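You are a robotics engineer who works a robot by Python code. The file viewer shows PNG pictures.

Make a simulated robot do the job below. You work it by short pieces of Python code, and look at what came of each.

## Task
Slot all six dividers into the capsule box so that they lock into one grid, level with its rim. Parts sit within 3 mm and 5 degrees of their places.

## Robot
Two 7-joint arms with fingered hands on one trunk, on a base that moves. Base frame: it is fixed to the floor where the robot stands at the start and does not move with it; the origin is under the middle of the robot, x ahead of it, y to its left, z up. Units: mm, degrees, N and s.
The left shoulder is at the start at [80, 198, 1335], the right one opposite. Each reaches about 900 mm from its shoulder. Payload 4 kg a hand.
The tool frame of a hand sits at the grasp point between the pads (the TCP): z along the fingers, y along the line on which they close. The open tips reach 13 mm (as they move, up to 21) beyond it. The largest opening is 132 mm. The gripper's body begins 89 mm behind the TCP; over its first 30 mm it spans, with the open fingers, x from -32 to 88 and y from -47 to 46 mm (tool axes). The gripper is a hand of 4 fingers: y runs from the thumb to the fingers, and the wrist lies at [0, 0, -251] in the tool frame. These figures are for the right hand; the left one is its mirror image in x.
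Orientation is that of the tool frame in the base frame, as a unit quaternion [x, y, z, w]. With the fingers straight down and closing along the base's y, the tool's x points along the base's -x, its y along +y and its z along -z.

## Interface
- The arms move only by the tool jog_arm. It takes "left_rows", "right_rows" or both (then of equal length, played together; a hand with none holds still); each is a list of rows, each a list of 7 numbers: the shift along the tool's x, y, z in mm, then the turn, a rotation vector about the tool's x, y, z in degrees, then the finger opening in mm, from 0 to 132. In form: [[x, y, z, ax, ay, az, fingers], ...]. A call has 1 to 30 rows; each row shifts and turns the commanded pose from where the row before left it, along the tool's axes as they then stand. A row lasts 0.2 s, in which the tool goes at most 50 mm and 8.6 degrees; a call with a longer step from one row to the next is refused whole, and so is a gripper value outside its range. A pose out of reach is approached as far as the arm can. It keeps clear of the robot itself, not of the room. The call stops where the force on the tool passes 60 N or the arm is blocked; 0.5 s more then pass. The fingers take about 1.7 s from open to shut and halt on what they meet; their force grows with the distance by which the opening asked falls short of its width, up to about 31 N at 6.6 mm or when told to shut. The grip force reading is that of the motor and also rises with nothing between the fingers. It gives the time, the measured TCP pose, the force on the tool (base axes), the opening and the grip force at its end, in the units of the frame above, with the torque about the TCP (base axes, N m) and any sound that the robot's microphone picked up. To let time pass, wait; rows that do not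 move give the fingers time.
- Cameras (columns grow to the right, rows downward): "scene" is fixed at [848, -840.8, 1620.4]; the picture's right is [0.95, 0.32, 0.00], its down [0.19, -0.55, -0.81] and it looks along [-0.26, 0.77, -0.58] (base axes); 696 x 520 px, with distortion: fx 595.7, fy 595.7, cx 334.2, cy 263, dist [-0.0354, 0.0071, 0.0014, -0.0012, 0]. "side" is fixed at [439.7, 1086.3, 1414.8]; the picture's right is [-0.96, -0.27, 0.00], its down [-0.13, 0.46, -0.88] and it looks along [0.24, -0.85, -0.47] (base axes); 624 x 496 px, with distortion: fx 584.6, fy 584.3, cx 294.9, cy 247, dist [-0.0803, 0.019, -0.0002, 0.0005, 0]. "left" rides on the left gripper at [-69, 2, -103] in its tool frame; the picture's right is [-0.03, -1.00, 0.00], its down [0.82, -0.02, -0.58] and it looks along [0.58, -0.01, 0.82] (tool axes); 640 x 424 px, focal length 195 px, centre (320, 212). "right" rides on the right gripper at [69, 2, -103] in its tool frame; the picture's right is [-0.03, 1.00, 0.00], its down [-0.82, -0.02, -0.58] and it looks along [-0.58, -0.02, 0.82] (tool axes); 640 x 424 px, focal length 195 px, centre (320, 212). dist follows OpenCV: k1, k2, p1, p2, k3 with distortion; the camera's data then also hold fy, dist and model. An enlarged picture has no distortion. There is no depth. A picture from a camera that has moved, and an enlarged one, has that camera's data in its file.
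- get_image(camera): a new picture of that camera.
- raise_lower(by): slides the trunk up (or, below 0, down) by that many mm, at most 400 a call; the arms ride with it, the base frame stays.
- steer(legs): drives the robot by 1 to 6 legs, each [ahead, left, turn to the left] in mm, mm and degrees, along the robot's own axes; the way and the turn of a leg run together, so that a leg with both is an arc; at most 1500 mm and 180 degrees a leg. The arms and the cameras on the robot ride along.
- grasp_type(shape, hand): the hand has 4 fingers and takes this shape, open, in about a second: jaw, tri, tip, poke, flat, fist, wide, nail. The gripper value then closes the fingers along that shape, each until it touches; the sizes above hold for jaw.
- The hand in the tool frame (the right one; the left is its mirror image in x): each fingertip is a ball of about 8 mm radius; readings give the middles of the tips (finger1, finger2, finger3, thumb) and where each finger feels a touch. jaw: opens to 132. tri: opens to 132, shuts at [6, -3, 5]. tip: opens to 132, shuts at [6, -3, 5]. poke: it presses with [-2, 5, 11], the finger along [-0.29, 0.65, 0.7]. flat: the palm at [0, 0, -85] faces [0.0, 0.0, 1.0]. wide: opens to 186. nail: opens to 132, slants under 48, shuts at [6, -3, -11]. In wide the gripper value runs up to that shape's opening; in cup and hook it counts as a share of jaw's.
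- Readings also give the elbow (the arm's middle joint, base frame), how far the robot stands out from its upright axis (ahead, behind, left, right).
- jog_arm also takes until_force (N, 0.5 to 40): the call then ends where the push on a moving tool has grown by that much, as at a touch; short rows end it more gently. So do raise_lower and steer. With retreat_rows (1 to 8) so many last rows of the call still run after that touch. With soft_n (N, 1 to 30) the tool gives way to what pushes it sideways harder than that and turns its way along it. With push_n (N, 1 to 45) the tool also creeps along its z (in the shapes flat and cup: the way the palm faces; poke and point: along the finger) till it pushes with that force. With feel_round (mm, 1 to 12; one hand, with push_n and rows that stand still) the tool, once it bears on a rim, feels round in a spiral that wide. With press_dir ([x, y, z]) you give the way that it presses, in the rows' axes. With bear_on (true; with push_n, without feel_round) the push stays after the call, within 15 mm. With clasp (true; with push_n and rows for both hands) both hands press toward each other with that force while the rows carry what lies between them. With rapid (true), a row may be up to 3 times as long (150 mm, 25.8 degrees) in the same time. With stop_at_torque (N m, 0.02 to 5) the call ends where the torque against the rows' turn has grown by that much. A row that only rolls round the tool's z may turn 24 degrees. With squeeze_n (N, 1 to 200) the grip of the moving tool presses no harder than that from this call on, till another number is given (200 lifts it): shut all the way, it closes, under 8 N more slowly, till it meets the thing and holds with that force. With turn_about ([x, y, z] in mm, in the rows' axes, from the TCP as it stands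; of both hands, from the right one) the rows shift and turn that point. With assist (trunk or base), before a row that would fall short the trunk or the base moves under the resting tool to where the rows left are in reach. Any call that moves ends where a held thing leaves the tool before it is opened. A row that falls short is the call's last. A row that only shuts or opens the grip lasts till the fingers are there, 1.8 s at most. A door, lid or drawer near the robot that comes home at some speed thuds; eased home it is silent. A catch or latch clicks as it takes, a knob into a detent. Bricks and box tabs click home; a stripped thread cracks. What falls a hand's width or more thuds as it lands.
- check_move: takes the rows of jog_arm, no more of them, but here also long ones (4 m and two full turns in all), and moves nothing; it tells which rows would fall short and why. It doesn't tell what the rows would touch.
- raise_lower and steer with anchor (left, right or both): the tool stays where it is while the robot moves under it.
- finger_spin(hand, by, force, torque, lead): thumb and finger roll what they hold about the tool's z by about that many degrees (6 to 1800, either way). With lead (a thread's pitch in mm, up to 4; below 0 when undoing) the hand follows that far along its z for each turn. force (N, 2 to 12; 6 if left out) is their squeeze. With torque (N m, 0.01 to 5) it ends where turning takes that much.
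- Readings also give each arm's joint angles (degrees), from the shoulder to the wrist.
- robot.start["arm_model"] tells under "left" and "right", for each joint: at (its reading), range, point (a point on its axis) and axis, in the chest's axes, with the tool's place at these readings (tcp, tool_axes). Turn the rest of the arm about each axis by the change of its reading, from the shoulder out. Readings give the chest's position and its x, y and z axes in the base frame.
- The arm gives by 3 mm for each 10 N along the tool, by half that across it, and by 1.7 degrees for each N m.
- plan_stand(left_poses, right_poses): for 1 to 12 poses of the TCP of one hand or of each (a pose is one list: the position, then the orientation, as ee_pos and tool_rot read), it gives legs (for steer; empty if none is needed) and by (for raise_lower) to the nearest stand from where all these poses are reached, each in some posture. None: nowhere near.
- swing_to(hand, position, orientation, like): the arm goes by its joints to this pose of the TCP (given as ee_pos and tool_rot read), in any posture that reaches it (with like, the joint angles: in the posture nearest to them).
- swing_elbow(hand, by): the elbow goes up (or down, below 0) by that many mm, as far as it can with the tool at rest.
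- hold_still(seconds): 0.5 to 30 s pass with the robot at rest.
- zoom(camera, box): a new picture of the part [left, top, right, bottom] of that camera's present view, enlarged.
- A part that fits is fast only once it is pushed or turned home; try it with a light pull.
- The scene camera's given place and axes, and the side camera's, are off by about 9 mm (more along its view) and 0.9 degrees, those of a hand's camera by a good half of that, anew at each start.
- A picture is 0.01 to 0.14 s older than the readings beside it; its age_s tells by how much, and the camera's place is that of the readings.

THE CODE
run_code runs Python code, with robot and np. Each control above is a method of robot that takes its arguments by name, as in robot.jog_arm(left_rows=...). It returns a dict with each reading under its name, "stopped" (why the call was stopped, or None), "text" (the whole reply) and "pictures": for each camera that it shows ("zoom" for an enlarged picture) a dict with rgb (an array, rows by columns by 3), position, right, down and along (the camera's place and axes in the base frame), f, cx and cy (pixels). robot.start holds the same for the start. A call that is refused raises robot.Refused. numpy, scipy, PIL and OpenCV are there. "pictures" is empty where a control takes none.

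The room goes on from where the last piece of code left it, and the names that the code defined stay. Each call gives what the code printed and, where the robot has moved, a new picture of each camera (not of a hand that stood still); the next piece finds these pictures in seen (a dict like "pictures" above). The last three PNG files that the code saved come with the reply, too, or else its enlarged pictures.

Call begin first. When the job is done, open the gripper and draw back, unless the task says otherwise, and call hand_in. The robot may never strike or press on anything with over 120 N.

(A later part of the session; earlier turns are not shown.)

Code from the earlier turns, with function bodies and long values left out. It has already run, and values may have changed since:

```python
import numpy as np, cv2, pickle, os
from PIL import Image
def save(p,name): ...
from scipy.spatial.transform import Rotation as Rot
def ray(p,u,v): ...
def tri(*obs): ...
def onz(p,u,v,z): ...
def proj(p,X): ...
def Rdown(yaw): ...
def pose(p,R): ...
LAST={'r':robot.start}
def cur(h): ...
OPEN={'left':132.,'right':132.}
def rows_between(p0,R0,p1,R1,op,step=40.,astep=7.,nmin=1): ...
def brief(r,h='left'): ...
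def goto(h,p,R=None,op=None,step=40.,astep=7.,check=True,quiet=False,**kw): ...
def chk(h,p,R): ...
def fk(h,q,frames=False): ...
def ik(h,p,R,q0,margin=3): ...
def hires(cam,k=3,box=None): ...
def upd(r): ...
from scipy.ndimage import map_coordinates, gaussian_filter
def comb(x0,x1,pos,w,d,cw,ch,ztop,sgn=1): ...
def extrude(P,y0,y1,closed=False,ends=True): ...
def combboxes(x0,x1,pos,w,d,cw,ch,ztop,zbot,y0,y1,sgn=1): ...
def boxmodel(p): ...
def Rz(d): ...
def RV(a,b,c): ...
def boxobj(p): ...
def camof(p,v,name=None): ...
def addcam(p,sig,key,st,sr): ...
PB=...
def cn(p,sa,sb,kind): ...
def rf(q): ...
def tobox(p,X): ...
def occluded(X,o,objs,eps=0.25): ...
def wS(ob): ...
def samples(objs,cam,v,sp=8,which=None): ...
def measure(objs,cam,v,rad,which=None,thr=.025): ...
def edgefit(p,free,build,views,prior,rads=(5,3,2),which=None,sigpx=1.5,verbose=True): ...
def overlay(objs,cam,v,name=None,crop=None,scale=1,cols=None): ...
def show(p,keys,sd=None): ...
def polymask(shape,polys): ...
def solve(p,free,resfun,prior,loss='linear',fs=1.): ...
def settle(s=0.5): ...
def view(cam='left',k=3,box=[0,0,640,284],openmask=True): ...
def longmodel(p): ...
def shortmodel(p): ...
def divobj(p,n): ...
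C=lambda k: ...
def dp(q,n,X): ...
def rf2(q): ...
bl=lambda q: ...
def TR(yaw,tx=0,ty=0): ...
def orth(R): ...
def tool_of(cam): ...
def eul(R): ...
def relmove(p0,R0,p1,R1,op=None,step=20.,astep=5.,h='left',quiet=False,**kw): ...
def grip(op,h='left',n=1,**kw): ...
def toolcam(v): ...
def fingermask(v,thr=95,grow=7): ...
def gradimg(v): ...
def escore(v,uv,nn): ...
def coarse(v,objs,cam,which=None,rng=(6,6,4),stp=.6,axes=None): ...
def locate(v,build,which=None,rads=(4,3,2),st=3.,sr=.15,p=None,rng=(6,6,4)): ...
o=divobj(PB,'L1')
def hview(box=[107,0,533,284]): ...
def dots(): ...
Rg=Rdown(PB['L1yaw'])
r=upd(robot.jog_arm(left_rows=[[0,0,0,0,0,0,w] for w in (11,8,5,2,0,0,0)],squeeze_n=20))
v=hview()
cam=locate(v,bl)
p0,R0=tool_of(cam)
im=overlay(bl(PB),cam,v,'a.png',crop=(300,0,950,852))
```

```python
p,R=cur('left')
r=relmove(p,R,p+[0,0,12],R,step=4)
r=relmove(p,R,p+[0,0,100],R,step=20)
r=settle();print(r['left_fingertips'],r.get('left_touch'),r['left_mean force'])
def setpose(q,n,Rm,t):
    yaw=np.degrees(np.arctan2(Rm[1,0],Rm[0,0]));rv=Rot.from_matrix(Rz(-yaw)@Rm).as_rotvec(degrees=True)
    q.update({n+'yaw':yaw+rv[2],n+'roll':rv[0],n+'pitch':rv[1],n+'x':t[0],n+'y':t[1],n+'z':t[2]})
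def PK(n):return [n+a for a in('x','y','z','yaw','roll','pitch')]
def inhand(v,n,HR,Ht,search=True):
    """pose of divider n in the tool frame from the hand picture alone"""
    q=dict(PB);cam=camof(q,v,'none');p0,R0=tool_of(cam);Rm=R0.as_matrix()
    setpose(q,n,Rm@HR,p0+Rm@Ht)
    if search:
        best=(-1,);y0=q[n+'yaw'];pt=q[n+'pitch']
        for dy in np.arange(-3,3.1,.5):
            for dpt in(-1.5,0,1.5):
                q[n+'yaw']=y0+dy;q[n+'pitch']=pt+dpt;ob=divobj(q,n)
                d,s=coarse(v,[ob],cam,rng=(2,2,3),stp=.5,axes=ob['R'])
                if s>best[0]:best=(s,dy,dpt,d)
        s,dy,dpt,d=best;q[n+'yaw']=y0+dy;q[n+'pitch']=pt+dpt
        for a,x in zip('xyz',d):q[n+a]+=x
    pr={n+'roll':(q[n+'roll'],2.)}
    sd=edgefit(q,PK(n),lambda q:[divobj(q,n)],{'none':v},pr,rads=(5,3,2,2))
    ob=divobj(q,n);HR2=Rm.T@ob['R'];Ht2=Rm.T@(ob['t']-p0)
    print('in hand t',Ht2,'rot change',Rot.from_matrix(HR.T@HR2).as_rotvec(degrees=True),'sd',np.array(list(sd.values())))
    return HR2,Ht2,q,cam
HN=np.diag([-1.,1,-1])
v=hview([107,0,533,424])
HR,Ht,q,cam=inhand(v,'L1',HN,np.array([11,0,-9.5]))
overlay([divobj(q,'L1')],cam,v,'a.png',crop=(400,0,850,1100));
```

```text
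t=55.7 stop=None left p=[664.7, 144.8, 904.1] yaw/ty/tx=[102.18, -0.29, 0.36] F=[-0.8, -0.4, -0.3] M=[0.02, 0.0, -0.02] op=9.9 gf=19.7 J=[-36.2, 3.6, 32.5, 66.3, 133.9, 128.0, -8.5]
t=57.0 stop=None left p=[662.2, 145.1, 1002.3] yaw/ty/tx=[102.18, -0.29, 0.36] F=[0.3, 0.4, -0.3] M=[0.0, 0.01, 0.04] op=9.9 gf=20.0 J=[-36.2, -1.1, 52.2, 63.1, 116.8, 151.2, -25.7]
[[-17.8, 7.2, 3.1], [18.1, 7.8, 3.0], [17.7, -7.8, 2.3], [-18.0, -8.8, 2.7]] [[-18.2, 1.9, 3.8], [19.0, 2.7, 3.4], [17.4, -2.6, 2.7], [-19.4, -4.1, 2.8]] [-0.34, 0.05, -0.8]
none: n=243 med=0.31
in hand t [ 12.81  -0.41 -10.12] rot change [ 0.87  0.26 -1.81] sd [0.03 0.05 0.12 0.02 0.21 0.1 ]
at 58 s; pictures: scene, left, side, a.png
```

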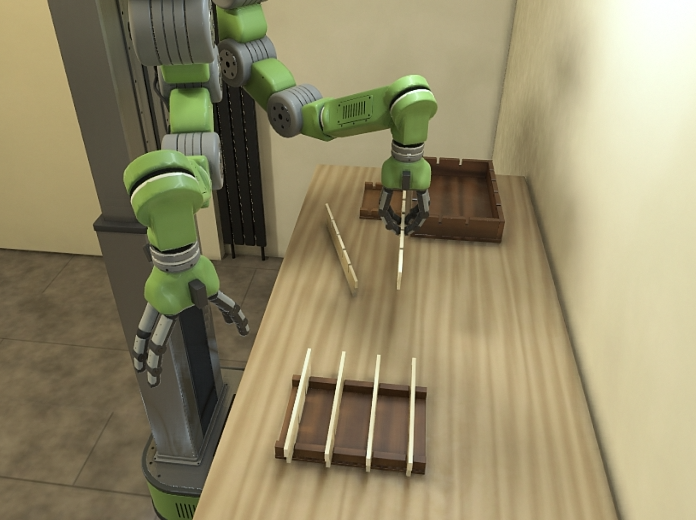

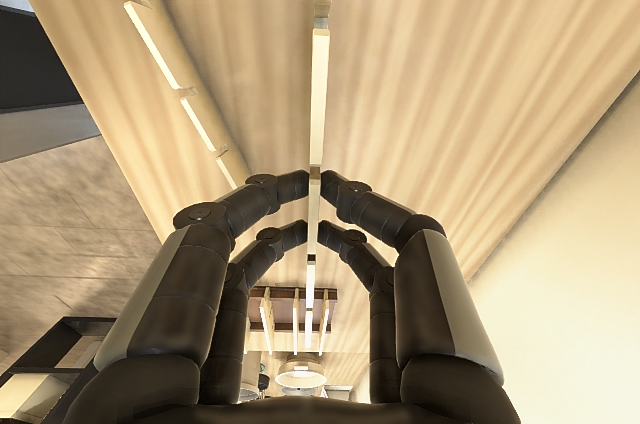

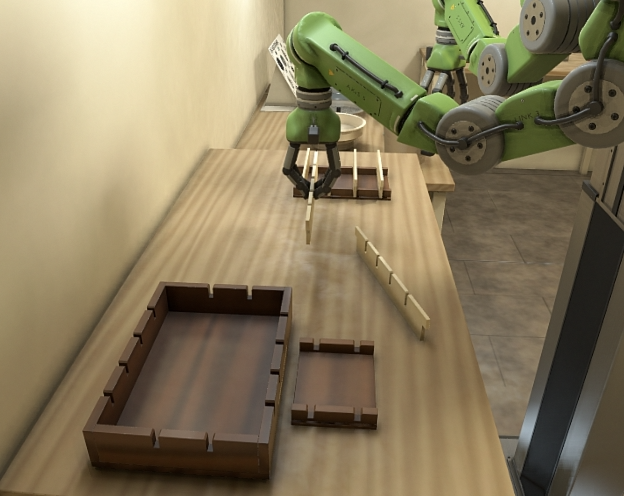

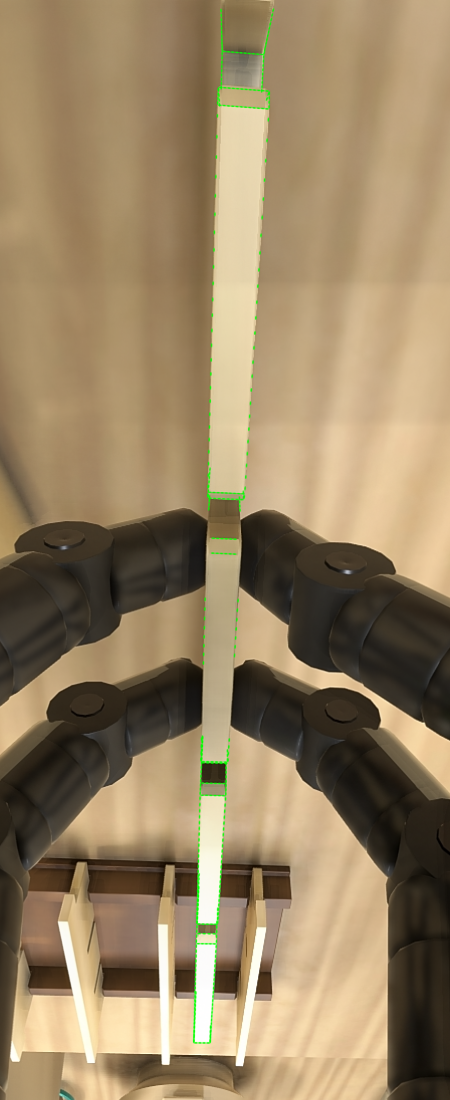

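```python
def target(q,n,slot,dz,dx=0,dy=0):
    Rb=Rz(q['byaw']);tb=np.array([q['bx'],q['by'],q['bz']])
    if n[0]=='L':return Rb@Rz(90),tb+Rb@np.array([q[slot]-dy,dx,dz])
    return Rb,tb+Rb@np.array([dx,q[slot]+dy,dz])
def toolfor(Rd,td,HR,Ht):
    Rt=Rd@HR.T;return td-Rt@Ht,Rot.from_matrix(Rt)
def robotmask(v,thr=95):
    im=v['rgb'].astype(int);mx=im.max(2);mn=im.min(2)
    m=((mx-mn)<0.30*mx+2)&(mx<thr)|((im[...,1]>im[...,0]+6)&(im[...,1]>im[...,2]+10))
    m=cv2.morphologyEx(m.astype(np.uint8),cv2.MORPH_OPEN,np.ones((7,7),np.uint8))
    return cv2.dilate(m,np.ones((11,11),np.uint8))>0
def fingerpoly(v,w=0):
    """mask of the nearly shut fingers in a hand picture whose box starts at column 107"""
    Lp=[(603,512),(560,505),(490,520),(410,525),(385,580),(300,610),(195,630),(190,690),(20,1060),(0,1272),(330,1272),(400,860),(470,770),(540,745),(600,735),(600,655),(560,650),(603,600)]
    Rp=[(645,508),(700,505),(740,535),(800,545),(830,580),(950,635),(1010,650),(1030,700),(1200,1100),(1278,1272),(840,1272),(830,860),(760,770),(690,750),(636,735),(636,655),(690,650),(645,600)]
    return polymask(v['rgb'].shape,[Lp,Rp,[(0,1175),(1278,1175),(1278,1272),(0,1272)]])
def threeviews(sidebox=[70,215,310,480],scenebox=[400,120,516,246]):
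    v=view(box=[107,0,533,400],openmask=False);v['mask']=fingerpoly(v)
    s=hires('side',4,sidebox);s['mask']=robotmask(s)
    c=hires('scene',6,scenebox);c['mask']=robotmask(c)
    return {'n':v,'Fs':s,'Fc':c}
PLACED=[]
def heldfit(W3,n,slot,HR,Ht,rng=(7,7,5),rads=(4,3,2)):
    q=dict(PB);v=W3['n'];base=lambda q:[boxobj(q)]+[divobj(q,m) for m in PLACED]
    cam=locate(v,base,rng=rng);p0,R0=tool_of(cam);Rm=R0.as_matrix()
    c0=camof(PB,v,'none');pr={};addcam(q,pr,'n',4,.2)
    for a,ax in zip('xyz',('right','down','along')):q['n_'+a]=float((cam['position']-c0['position'])@c0[ax])
    rv=Rot.from_matrix(np.stack([c0[a] for a in('right','down','along')],1).T@np.stack([cam[a] for a in('right','down','along')],1)).as_rotvec(degrees=True)
    q['n_rx'],q['n_ry'],q['n_rz']=rv
    setpose(q,n,Rm@HR,p0+Rm@Ht)
    for k in('bx','by'):pr[k]=(PB[k],1.)
    pr['byaw']=(PB['byaw'],.3)
    build=lambda q:base(q)+[divobj(q,n)]
    sd=edgefit(q,PK(n)+list(pr),build,W3,pr,rads=rads)
    cam=camof(q,v,'n');p0,R0=tool_of(cam);Rm=R0.as_matrix();ob=divobj(q,n)
    HR2=Rm.T@ob['R'];Ht2=Rm.T@(ob['t']-p0)
    Rt,tt=target(q,n,slot,0);e=Rt.T@(ob['t']-tt);er=Rot.from_matrix(Rt.T@ob['R']).as_rotvec(degrees=True)
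    print('box moved',np.array([q[k]-PB[k] for k in('bx','by','byaw')]),'| in hand',Ht2,'change',Ht2-Ht,Rot.from_matrix(HR.T@HR2).as_rotvec(degrees=True))
    print('ERR along/across/up',e,'roll/pitch/yaw',er,'sd',np.array([sd[k] for k in PK(n)]))
    return dict(q=q,p=p0,R=R0,HR=HR2,Ht=Ht2,e=e,er=er,objs=build(q),W=W3)
def sheet(f,name='a.png',h=800):
    ims=[]
    for k,v in f['W'].items():
        im=overlay(f['objs'],camof(f['q'],v,k),v)
        if k=='n':im=im[:1150,330:950]
        ims.append(cv2.resize(im,None,fx=h/im.shape[0],fy=h/im.shape[0],interpolation=cv2.INTER_AREA))
    Image.fromarray(np.concatenate(ims,1)).save(name)
pt,Rt=toolfor(*target(PB,'L1','a2',95),HR,Ht);print(pt,eul(Rt))
r=goto('left',pt,Rt,step=25);settle()
pt,Rt=toolfor(*target(PB,'L1','a2',66),HR,Ht)
r=goto('left',pt,Rt,step=10)
W3=threeviews();f=heldfit(W3,'L1','a2',HR,Ht);sheet(f)
```

```text
[743.39 527.91 998.96] [102.02   0.88  -0.24]
t=62.3 stop=None left p=[741.9, 529.4, 997.3] yaw/ty/tx=[102.09, -0.39, 0.12] F=[0.6, -0.1, -0.5] M=[0.03, -0.02, 0.01] op=9.9 gf=20.0 J=[11.0, 17.2, 43.5, 45.8, 129.9, 134.5, -60.0]
t=63.9 stop=None left p=[748.1, 526.2, 970.1] yaw/ty/tx=[102.02, -1.08, 0.6] F=[0.3, 1.0, -0.2] M=[0.02, -0.01, -0.01] op=9.9 gf=19.6 J=[10.5, 18.0, 38.5, 47.1, 134.1, 128.2, -55.3]
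n: n=577 med=0.16
coarse [-0.4  0.2 -0.8] 0.055 n_x=0.36, n_rx=-0.09, n_y=0.56, n_ry=-0.02, n_z=-0.63, n_rz=0.07
n: n=876 med=0.21  Fs: n=1083 med=0.28  Fc: n=790 med=0.34
box moved [ 0.03 -0.01 -0.01] | in hand [ 12.71  -0.48 -10.23] change [-0.09 -0.08 -0.11] [ 0.15 -0.05  0.01]
ERR along/across/up [-2.29 -3.49 66.42] roll/pitch/yaw [-0.2  -0.02  0.05] sd [0.05 0.07 0.09 0.02 0.11 0.05]
at 64 s; pictures: scene, left, side, a.png
```

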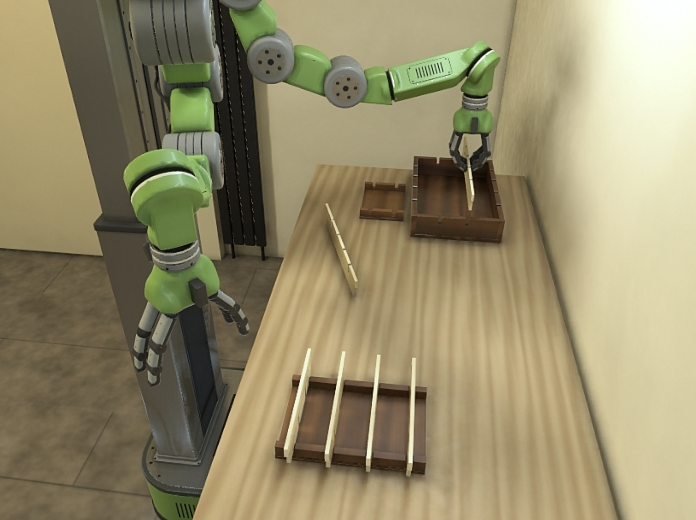

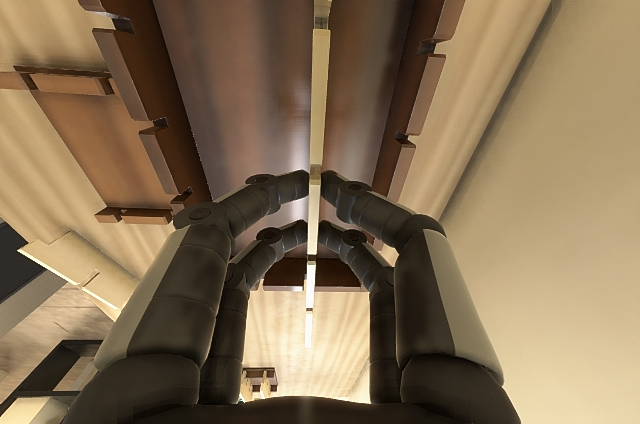

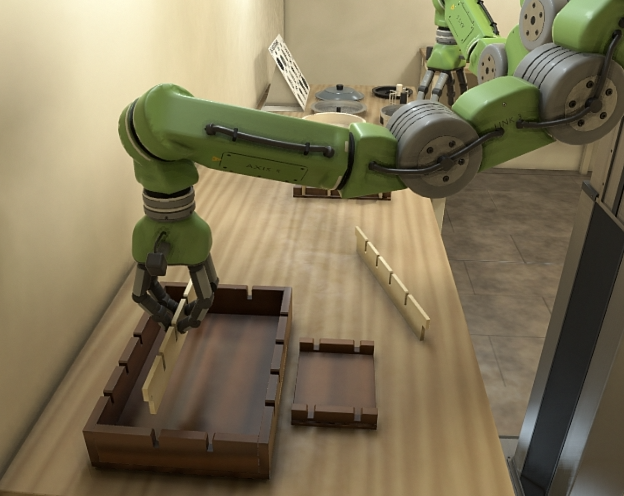

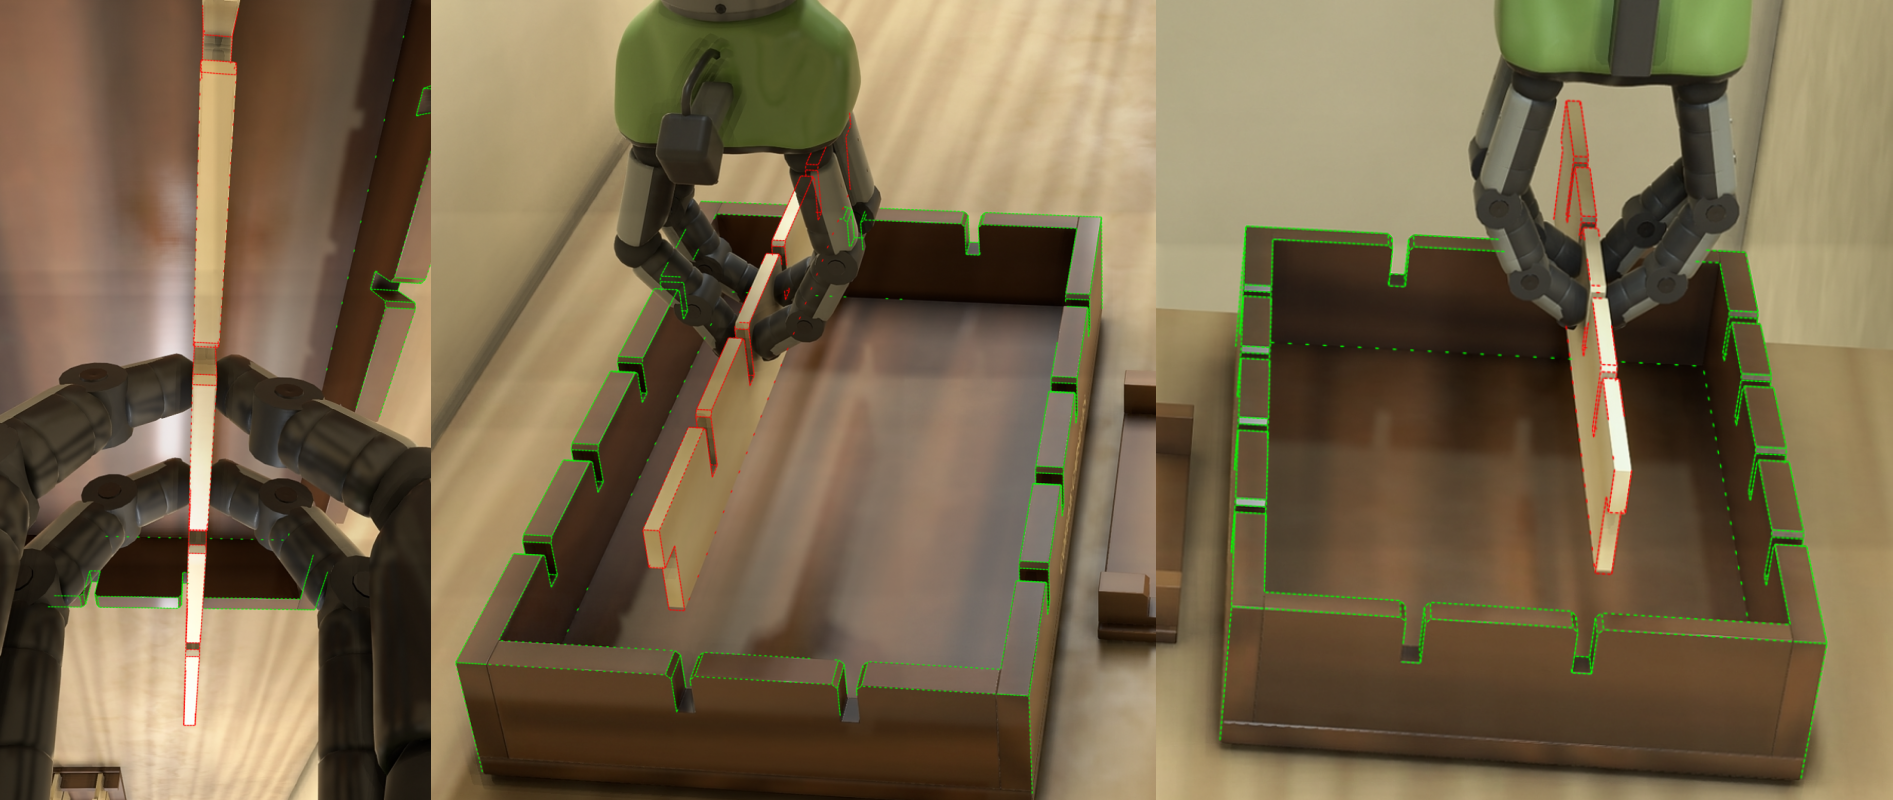

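```python
def servo(f,n,slot,dz,step=4.,gain=1.,rot=True,dx=0,dy=0,**kw):
    pt,Rt=toolfor(*target(f['q'],n,slot,dz,dx,dy),f['HR'],f['Ht'])
    if not rot:
        Rt=f['R'];pt=target(f['q'],n,slot,dz,dx,dy)[1]-Rt.as_matrix()@f['Ht']
    pt=pt.copy();pt[:2]=f['p'][:2]+gain*(pt[:2]-f['p'][:2])
    return relmove(f['p'],f['R'],pt,Rt,step=step,**kw)
def look(f,n,slot,**kw):
    return heldfit(threeviews(),n,slot,f['HR'],f['Ht'],**kw)
r=servo(f,'L1','a2',55);f=look(f,'L1','a2');sheet(f,h=500)
```

```text
t=65.4 stop=None left p=[742.2, 528.2, 959.9] yaw/ty/tx=[102.02, -1.08, 0.6] F=[0.5, 0.1, -1.0] M=[0.0, -0.01, 0.02] op=9.9 gf=19.8 J=[11.0, 17.4, 37.5, 47.8, 135.1, 126.5, -54.8]
n: n=564 med=0.17
coarse [-0.4  0.8 -0.2] 0.053 n_x=0.50, n_rx=-0.06, n_y=0.49, n_ry=0.01, n_z=0.40, n_rz=-0.02
n: n=864 med=0.25  Fs: n=1072 med=0.27  Fc: n=779 med=0.35
box moved [ 0.03 -0.01 -0.01] | in hand [ 12.71  -0.48 -10.23] change [ 0.  0. -0.] [-0. -0.  0.]
ERR along/across/up [ 1.14  0.35 56.15] roll/pitch/yaw [-0.19 -0.03  0.06] sd [0.05 0.07 0.09 0.02 0.11 0.05]
at 66 s; pictures: scene, left, side, a.png
```

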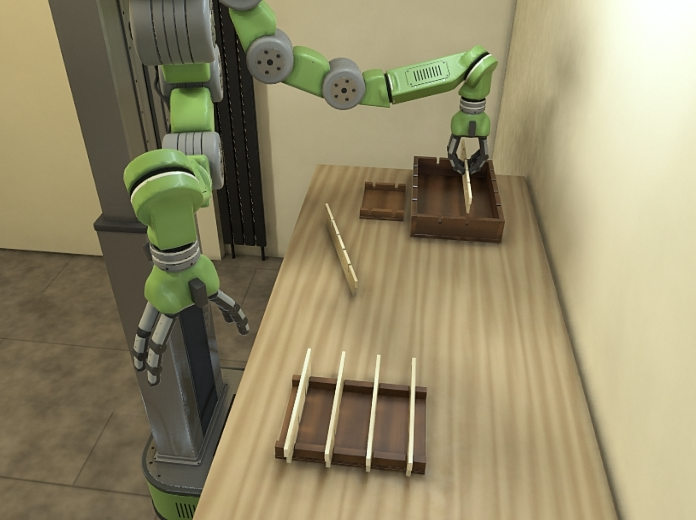

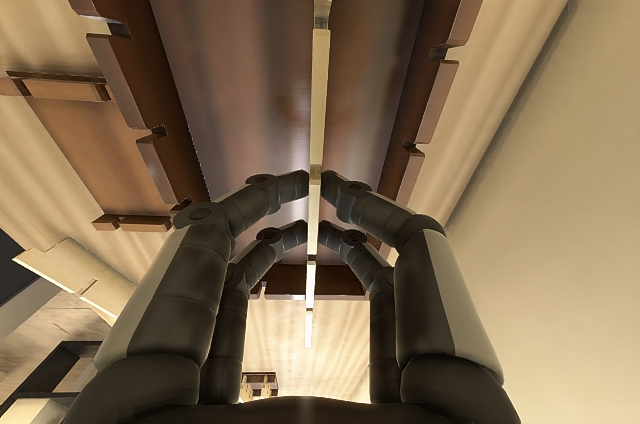

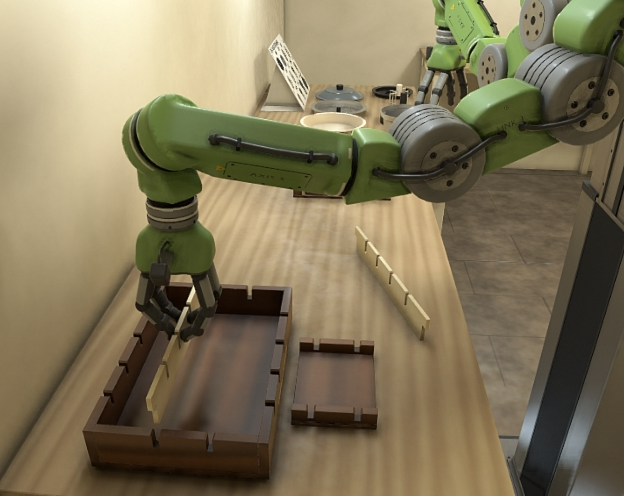

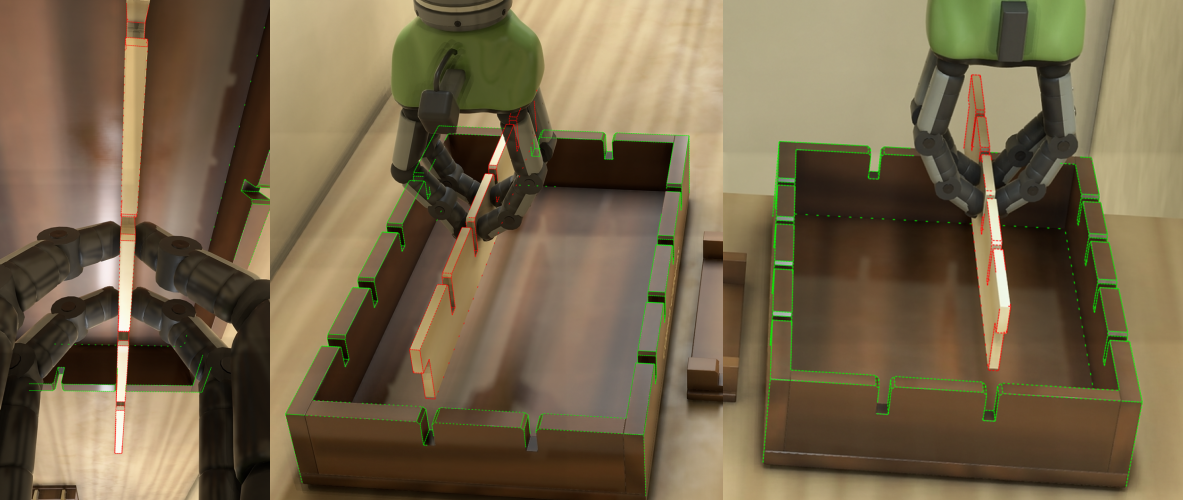

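```python
r=servo(f,'L1','a2',36,step=3,gain=.8,rot=False,until_force=4);f=look(f,'L1','a2');sheet(f,h=500)
```

```text
t=67.6 stop=None left p=[742.3, 528.1, 939.3] yaw/ty/tx=[102.09, -0.61, 0.39] F=[-0.1, 0.2, -0.5] M=[0.01, -0.01, -0.02] op=9.9 gf=20.1 J=[10.8, 18.5, 34.2, 47.0, 137.3, 122.8, -52.4]
n: n=544 med=0.22
coarse [-1.   0.2 -0.2] 0.055 n_x=1.02, n_rx=-0.04, n_y=0.45, n_ry=-0.03, n_z=-0.04, n_rz=-0.06
n: n=850 med=0.30  Fs: n=1041 med=0.29  Fc: n=764 med=0.35
box moved [ 0.03 -0.01 -0.01] | in hand [ 12.72  -0.48 -10.24] change [ 0.01 -0.   -0.01] [0.03 0.02 0.  ]
ERR along/across/up [ 0.02  0.88 35.73] roll/pitch/yaw [0.4  0.03 0.05] sd [0.05 0.07 0.09 0.02 0.12 0.06]
at 68 s; pictures: scene, left, side, a.png
```

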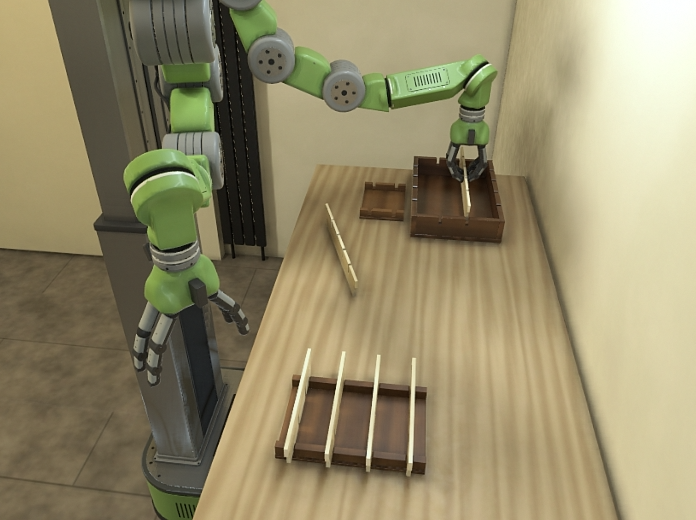

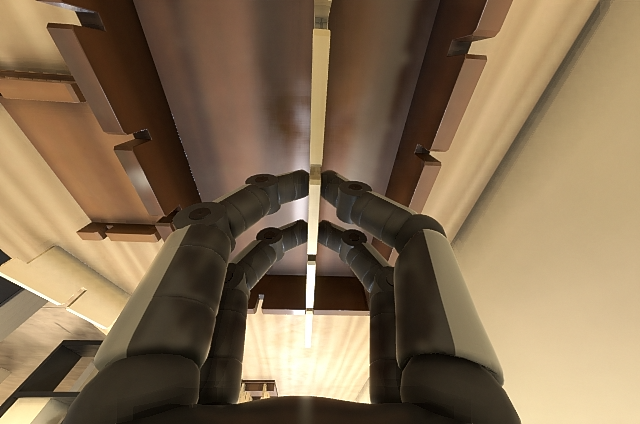

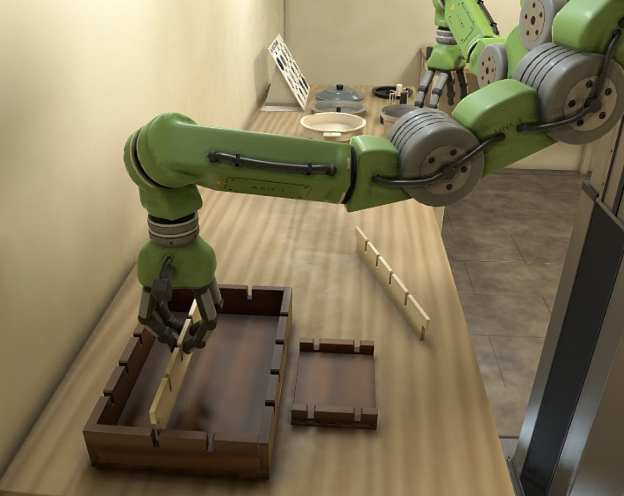

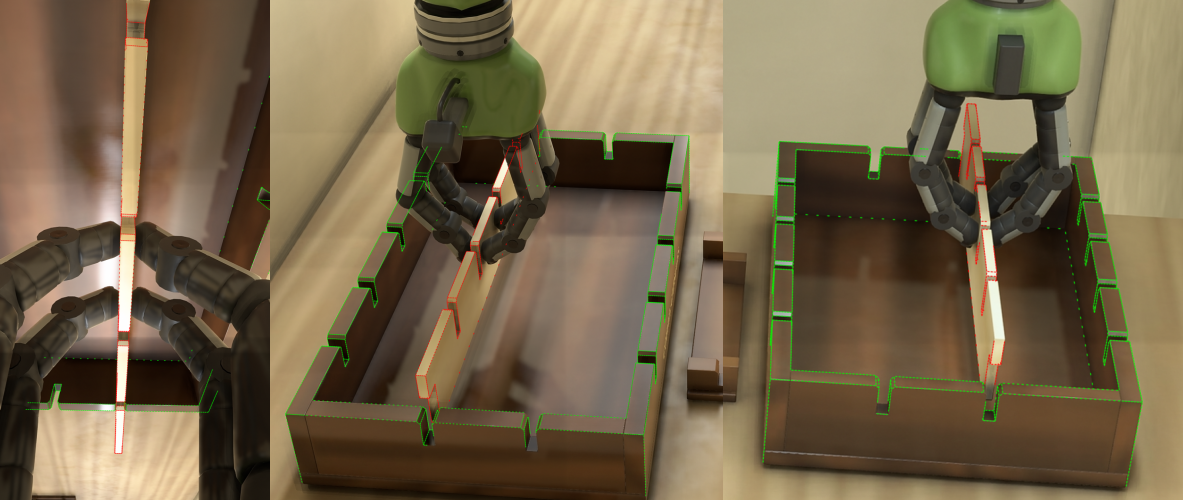

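```python
r=servo(f,'L1','a2',22,step=2.5,gain=.9,rot=False,until_force=4);f=look(f,'L1','a2')
if not r['stopped'] and abs(f['e'][1])<1.6:
    r=servo(f,'L1','a2',9,step=2,gain=.7,rot=False,until_force=4);f=look(f,'L1','a2')
sheet(f,h=600)
```

```text
t=69.7 stop=None left p=[742.6, 528.1, 925.2] yaw/ty/tx=[102.09, -0.61, 0.39] F=[0.0, 0.3, -0.4] M=[0.0, 0.01, -0.03] op=9.9 gf=19.8 J=[10.8, 19.6, 31.6, 46.5, 139.2, 119.6, -50.5]
n: n=544 med=0.22
coarse [-0.4  0.8 -0.8] 0.053 n_x=0.38, n_rx=-0.04, n_y=1.30, n_ry=-0.06, n_z=-0.12, n_rz=0.00
n: n=847 med=0.32  Fs: n=1006 med=0.29  Fc: n=760 med=0.37
box moved [ 0.03 -0.01 -0.01] | in hand [ 12.74  -0.48 -10.23] change [ 0.02 -0.    0.01] [-0.   -0.01  0.  ]
ERR along/across/up [ 0.22 -0.22 21.37] roll/pitch/yaw [0.4  0.03 0.06] sd [0.05 0.07 0.09 0.02 0.12 0.06]
t=71.9 stop=None left p=[742.5, 529.3, 912.7] yaw/ty/tx=[102.09, -0.68, 0.48] F=[0.2, -2.5, 1.0] M=[0.02, 0.0, -0.03] op=9.9 gf=20.0 J=[10.9, 20.1, 29.7, 46.1, 140.7, 116.9, -49.1]
n: n=507 med=0.30
coarse [0.2 0.2 0.4] 0.054 n_x=-0.11, n_rx=0.00, n_y=-0.03, n_ry=-0.02, n_z=0.32, n_rz=0.06
n: n=806 med=0.38  Fs: n=1002 med=0.29  Fc: n=784 med=0.34
box moved [ 0.03 -0.01 -0.01] | in hand [ 12.94  -0.47 -10.22] change [0.2  0.01 0.01] [-0.05 -0.35  0.01]
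ERR along/across/up [0.43 0.3  8.81] roll/pitch/yaw [ 0.34 -0.4   0.03] sd [0.05 0.07 0.09 0.02 0.12 0.05]
at 72 s; pictures: scene, left, side, a.png
```

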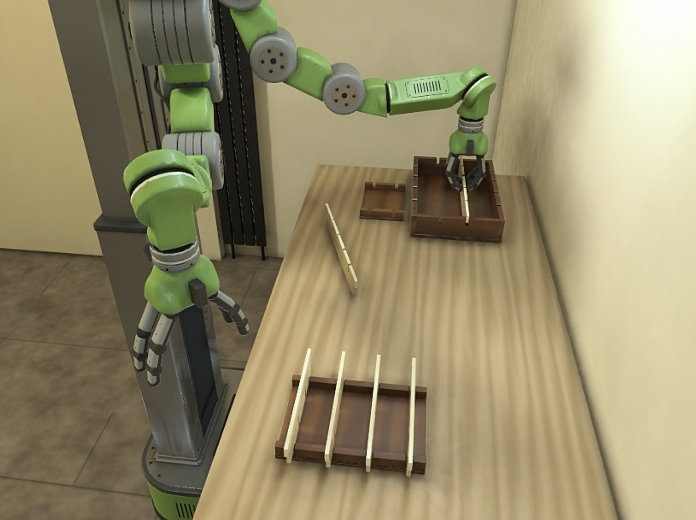

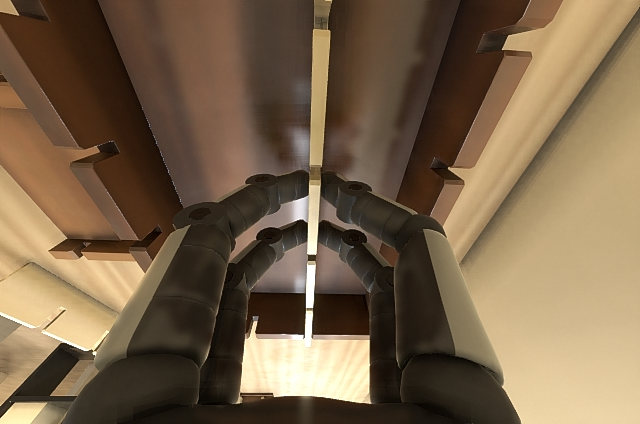

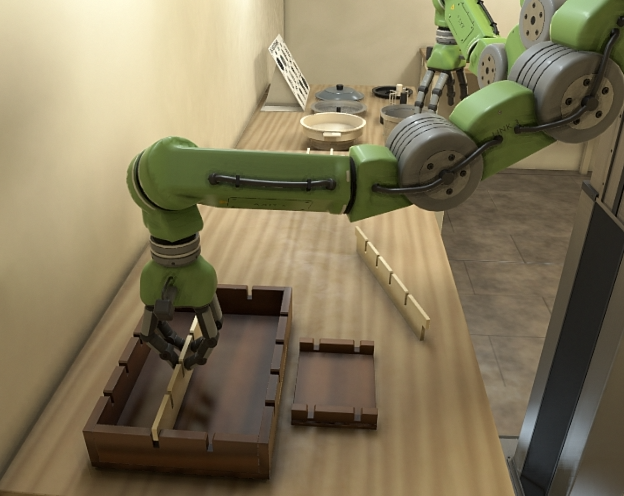

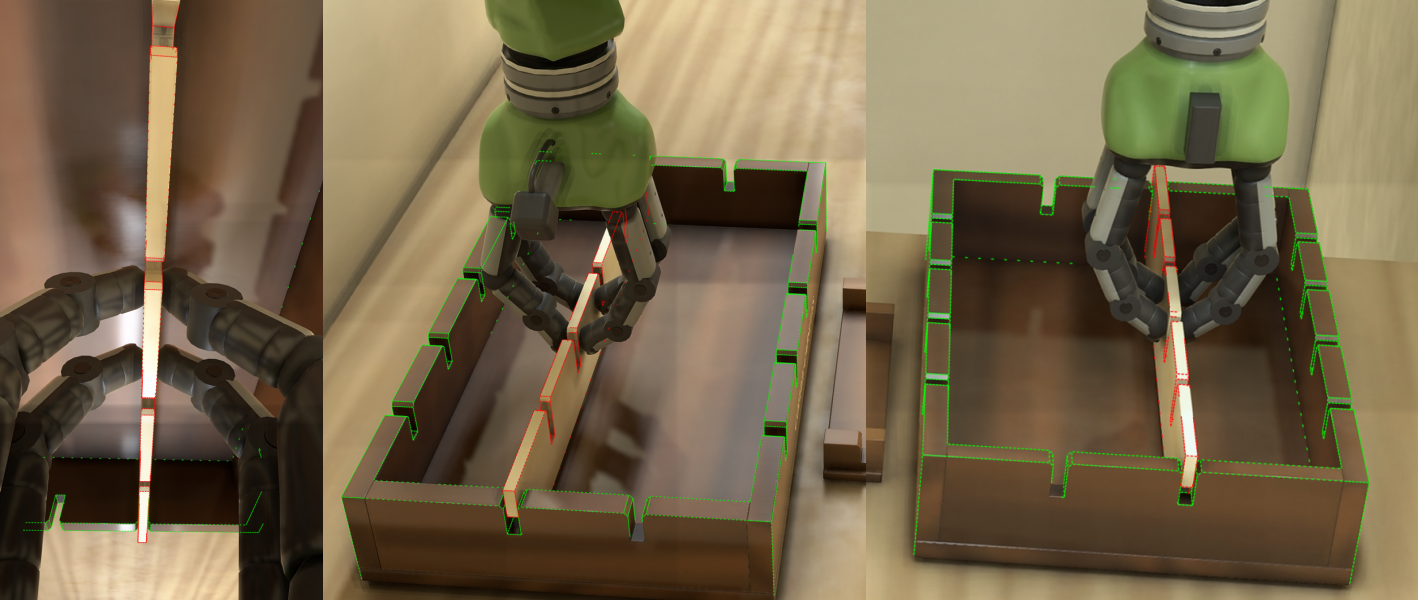

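```python
r=servo(f,'L1','a2',-2.5,step=1.5,gain=1,rot=False,dx=-.3,until_force=5);f=look(f,'L1','a2');print(LAST['r']['left_mean force'])
sheet(f,h=600)
```

```text
t=74.2 stop=None left p=[742.9, 528.1, 902.2] yaw/ty/tx=[102.02, -0.77, 0.41] F=[-0.1, -0.5, 2.3] M=[-0.01, 0.03, -0.01] op=10.0 gf=20.2 J=[10.8, 20.8, 28.0, 45.6, 141.9, 114.7, -47.8]
n: n=454 med=0.28
coarse [-0.4  0.8 -0.2] 0.054 n_x=0.48, n_rx=0.01, n_y=0.78, n_ry=-0.06, n_z=0.21, n_rz=0.02
n: n=767 med=0.36  Fs: n=983 med=0.30  Fc: n=782 med=0.36
box moved [ 0.03 -0.01 -0.01] | in hand [ 12.75  -0.51 -10.48] change [-0.19 -0.03 -0.26] [ 0.3   0.4  -0.03]
ERR along/across/up [ 0.53 -0.26 -0.18] roll/pitch/yaw [0.56 0.06 0.03] sd [0.05 0.07 0.09 0.02 0.14 0.06]
[-0.58, 0.21, 3.08]
at 75 s; pictures: scene, left, side, a.png
```

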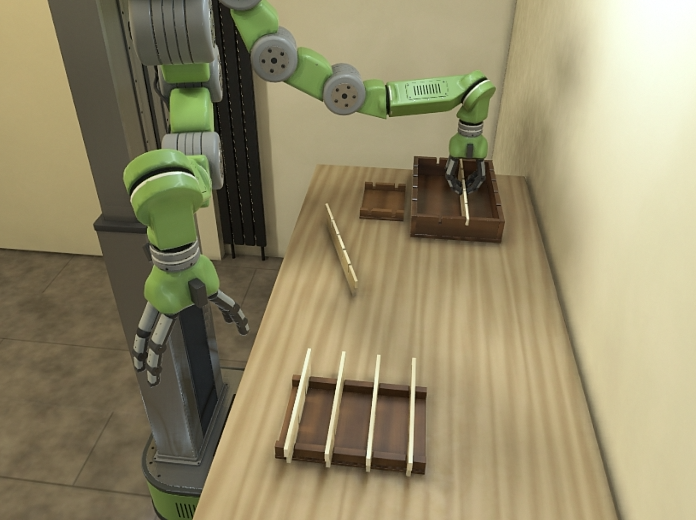

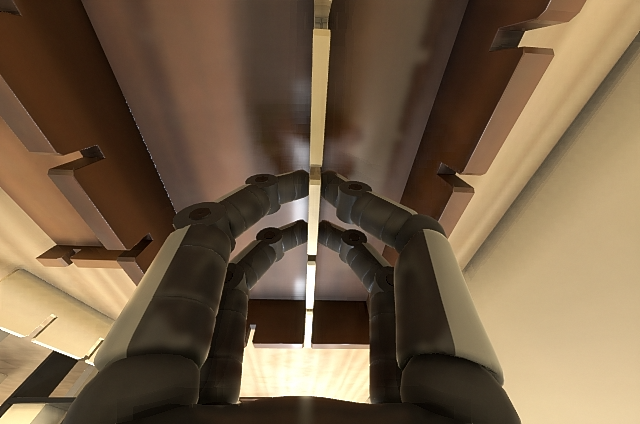

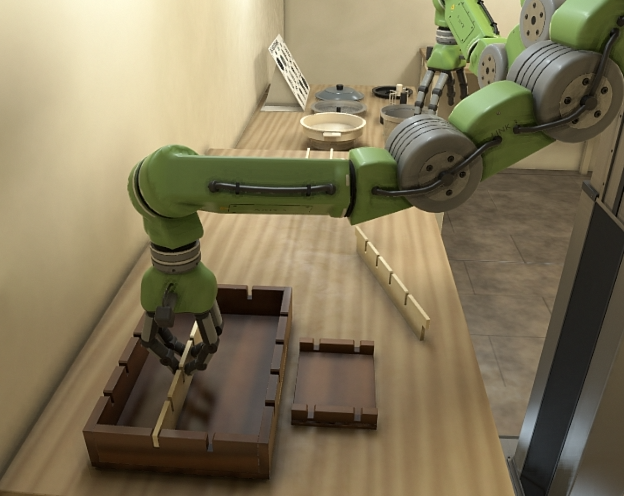

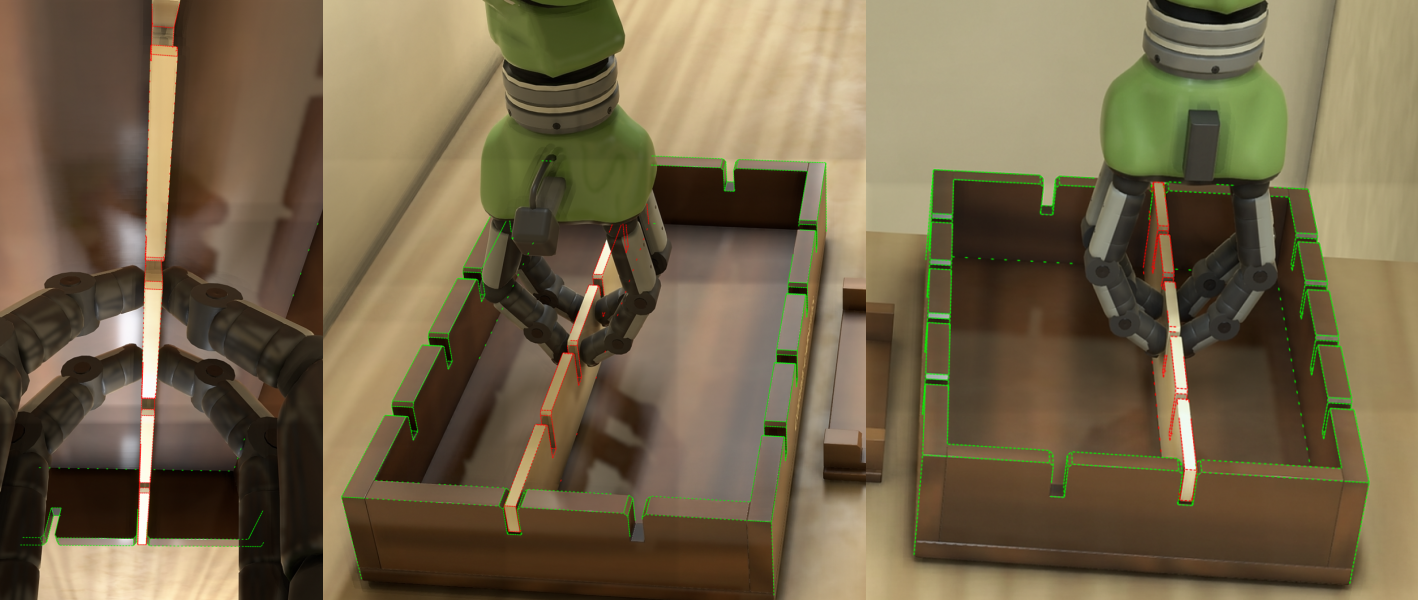

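```python
Rb=Rz(PB['byaw'])
r=relmove(f['p'],f['R'],f['p']+Rb@np.array([0,-.6,.5]),f['R']);f=look(f,'L1','a2')
r=grip(26)
r=relmove(f['p'],f['R'],f['p']+[0,0,30],f['R'],step=6,until_force=5)
r=relmove(f['p'],f['R'],f['p']+[0,0,70],f['R'],step=25,op=36)
for k in PK('L1'):PB[k]=f['q'][k]
PLACED=['L1']
def placedfit(W3,names=None,rads=(4,3,2)):
    q=dict(PB);names=names or PLACED;build=lambda q:[boxobj(q)]+[divobj(q,m) for m in PLACED];pr={}
    if 'n' in W3:
        v=W3['n'];cam=locate(v,build);c0=camof(PB,v,'none');addcam(q,pr,'n',4,.2)
        for a,ax in zip('xyz',('right','down','along')):q['n_'+a]=float((cam['position']-c0['position'])@c0[ax])
    for k in('bx','by'):pr[k]=(PB[k],1.)
    pr['byaw']=(PB['byaw'],.3)
    for n in names:pr[n+'roll']=(0,1.5)
    free=list(dict.fromkeys(sum([PK(n) for n in names],[])+list(pr)))
    edgefit(q,free,build,W3,pr,rads=rads)
    print('box moved',np.array([q[k]-PB[k] for k in('bx','by','byaw')]))
    for n in names:
        ob=divobj(q,n);Rt,tt=target(q,n,SLOT[n],0)
        print(n,'along/across/up',Rt.T@(ob['t']-tt),'roll/pitch/yaw',Rot.from_matrix(Rt.T@ob['R']).as_rotvec(degrees=True))
        for k in PK(n):PB[k]=q[k]
    return dict(q=q,objs=build(q),W=W3)
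SLOT={'L1':'a2','L2':'a1'}
g=placedfit(threeviews());sheet(g,h=500)
```

```text
t=75.0 stop=None left p=[743.0, 528.1, 902.2] yaw/ty/tx=[102.02, -0.77, 0.41] F=[0.0, 0.5, 4.1] M=[0.02, -0.02, 0.02] op=10.0 gf=19.9 J=[10.8, 20.9, 28.0, 45.6, 141.9, 114.6, -47.8]
n: n=454 med=0.27
coarse [-0.4  0.8 -0.2] 0.054 n_x=0.49, n_rx=0.01, n_y=0.81, n_ry=-0.06, n_z=0.22, n_rz=0.02
n: n=792 med=0.36  Fs: n=985 med=0.30  Fc: n=779 med=0.39
box moved [ 0.03 -0.01 -0.01] | in hand [ 12.75  -0.51 -10.46] change [ 0.   -0.    0.02] [ 0.43  0.02 -0.02]
ERR along/across/up [ 0.51 -0.28 -0.19] roll/pitch/yaw [0.98 0.07 0.02] sd [0.05 0.08 0.09 0.02 0.12 0.06]
t=76.9 stop=None left p=[743.1, 527.7, 901.6] yaw/ty/tx=[102.09, -0.61, 0.39] F=[0.5, 1.0, 0.9] M=[-0.01, 0.01, -0.02] op=26.6 gf=0.0 J=[10.8, 20.9, 27.9, 45.5, 142.1, 114.5, -47.6]
[[-18.2, 20.0, 5.3], [17.6, 19.9, 4.7], [18.4, -20.3, 5.8], [-17.3, -21.5, 5.2]]
t=78.8 stop=None left p=[744.1, 527.0, 932.1] yaw/ty/tx=[102.09, -0.61, 0.39] F=[0.1, 0.2, 0.8] M=[0.01, -0.01, 0.0] op=26.8 gf=0.1 J=[10.7, 19.2, 32.6, 46.8, 138.4, 121.0, -51.2]
t=79.8 stop=None left p=[744.1, 527.2, 1000.7] yaw/ty/tx=[102.02, -0.68, 0.48] F=[0.8, 0.4, 1.3] M=[0.01, 0.02, 0.02] op=36.4 gf=0.1 J=[10.7, 17.5, 43.4, 46.3, 129.5, 135.0, -60.1]
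n: n=837 med=0.24
coarse [-0.6 -0.  -1. ] 0.057 n_x=0.78, n_rx=-0.11, n_y=0.46, n_ry=-0.06, n_z=-0.85, n_rz=0.05
n: n=804 med=0.19  Fs: n=1107 med=0.26  Fc: n=846 med=0.36
box moved [ 0.03 -0.01 -0.01]
L1 along/across/up [ 0.24 -0.05 -0.3 ] roll/pitch/yaw [-0.23  0.01 -0.01]
at 80 s; pictures: scene, left, side, a.png
```

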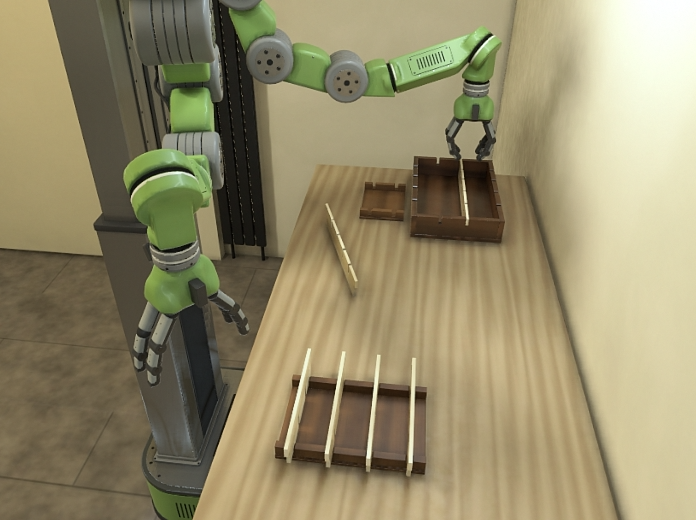

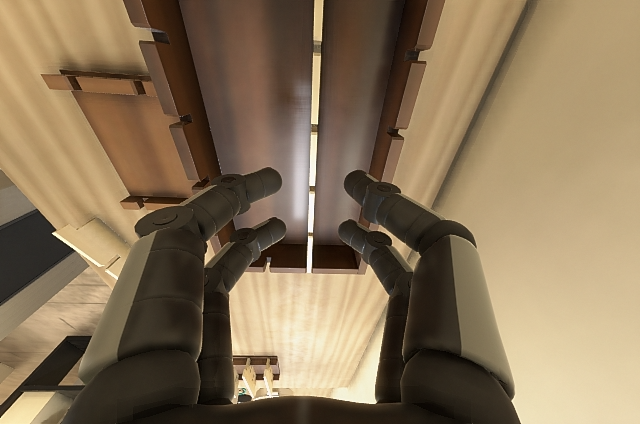

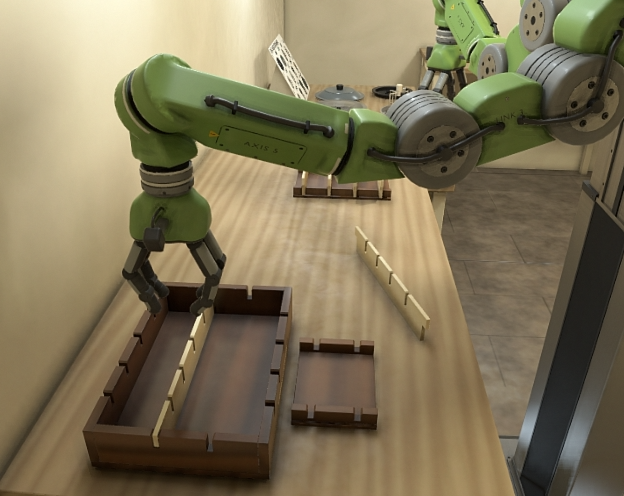

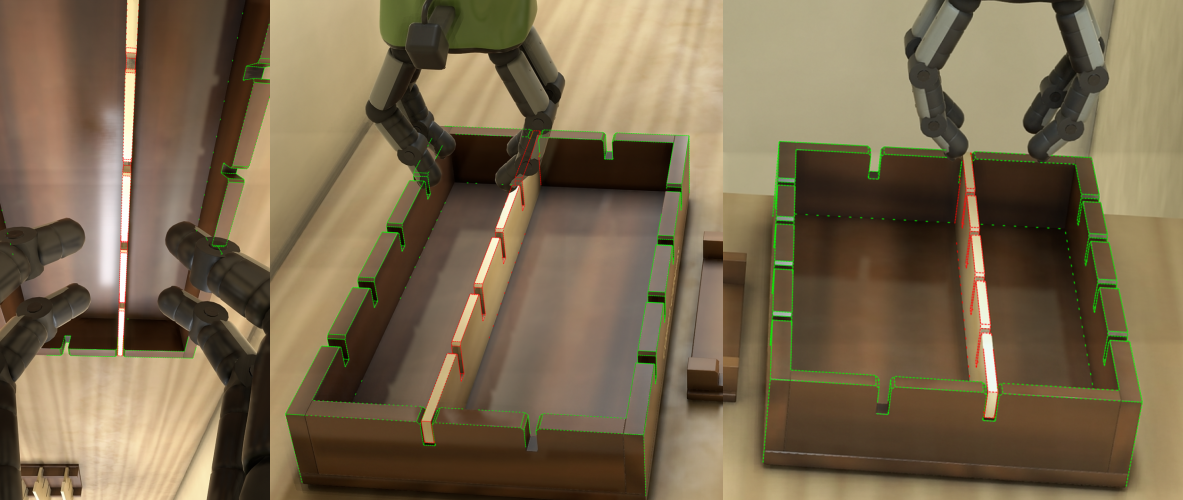

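```python
def stat(q):return [boxobj(q)]+[divobj(q,m) for m in ALL]
ALL=['L1','L2']
def see(n,which=None,**kw):
    v=hview();cam=locate(v,stat,which=which,**kw);p0,R0=tool_of(cam);o=divobj(PB,n)
    e=(p0-o['t'])@o['R'];print('tool in divider frame',e,eul(R0),'div yaw',round(PB[n+'yaw']%180,2),'vision-reading',p0-v['tcp'])
    return v,cam,p0,R0,e
g=dp(PB,'L2',(11,0,0));Rg=Rdown(PB['L2yaw']+180)
settle()
print(chk('left',[g[0],g[1],1000],Rg).split('\n')[0])
r=goto('left',[g[0],g[1],1000],Rg,op=36,step=30);settle()
r=goto('left',[g[0],g[1],945],Rg,step=15)
v,cam,p0,R0,e=see('L2',[2])
overlay(stat(PB),cam,v,'a.png',crop=(300,0,950,852));
```

```text
every row is in reach
t=84.6 stop=None left p=[513.1, 203.2, 998.1] yaw/ty/tx=[118.92, 0.1, 0.06] F=[0.1, -0.9, -0.8] M=[-0.03, -0.02, -0.01] op=36.5 gf=0.1 J=[-38.2, -40.9, 65.3, 90.0, 116.4, 152.0, -7.5]
t=86.2 stop=None left p=[519.5, 199.9, 946.1] yaw/ty/tx=[118.92, 0.2, 0.12] F=[0.1, -0.2, -0.2] M=[0.02, 0.0, -0.01] op=36.5 gf=0.0 J=[-38.3, -33.3, 50.7, 91.8, 125.4, 140.7, 1.6]
n: n=273 med=0.36
coarse [ 2.4 -1.8  0.2] 0.059 n_x=-1.50, n_rx=-0.03, n_y=-2.40, n_ry=0.05, n_z=-1.70, n_rz=-0.02
tool in divider frame [ 9.47  0.67 45.91] [118.92   0.05  -0.01] div yaw 118.81 vision-reading [-2.97  2.39  0.12]
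at 87 s; pictures: scene, left, side, a.png
```

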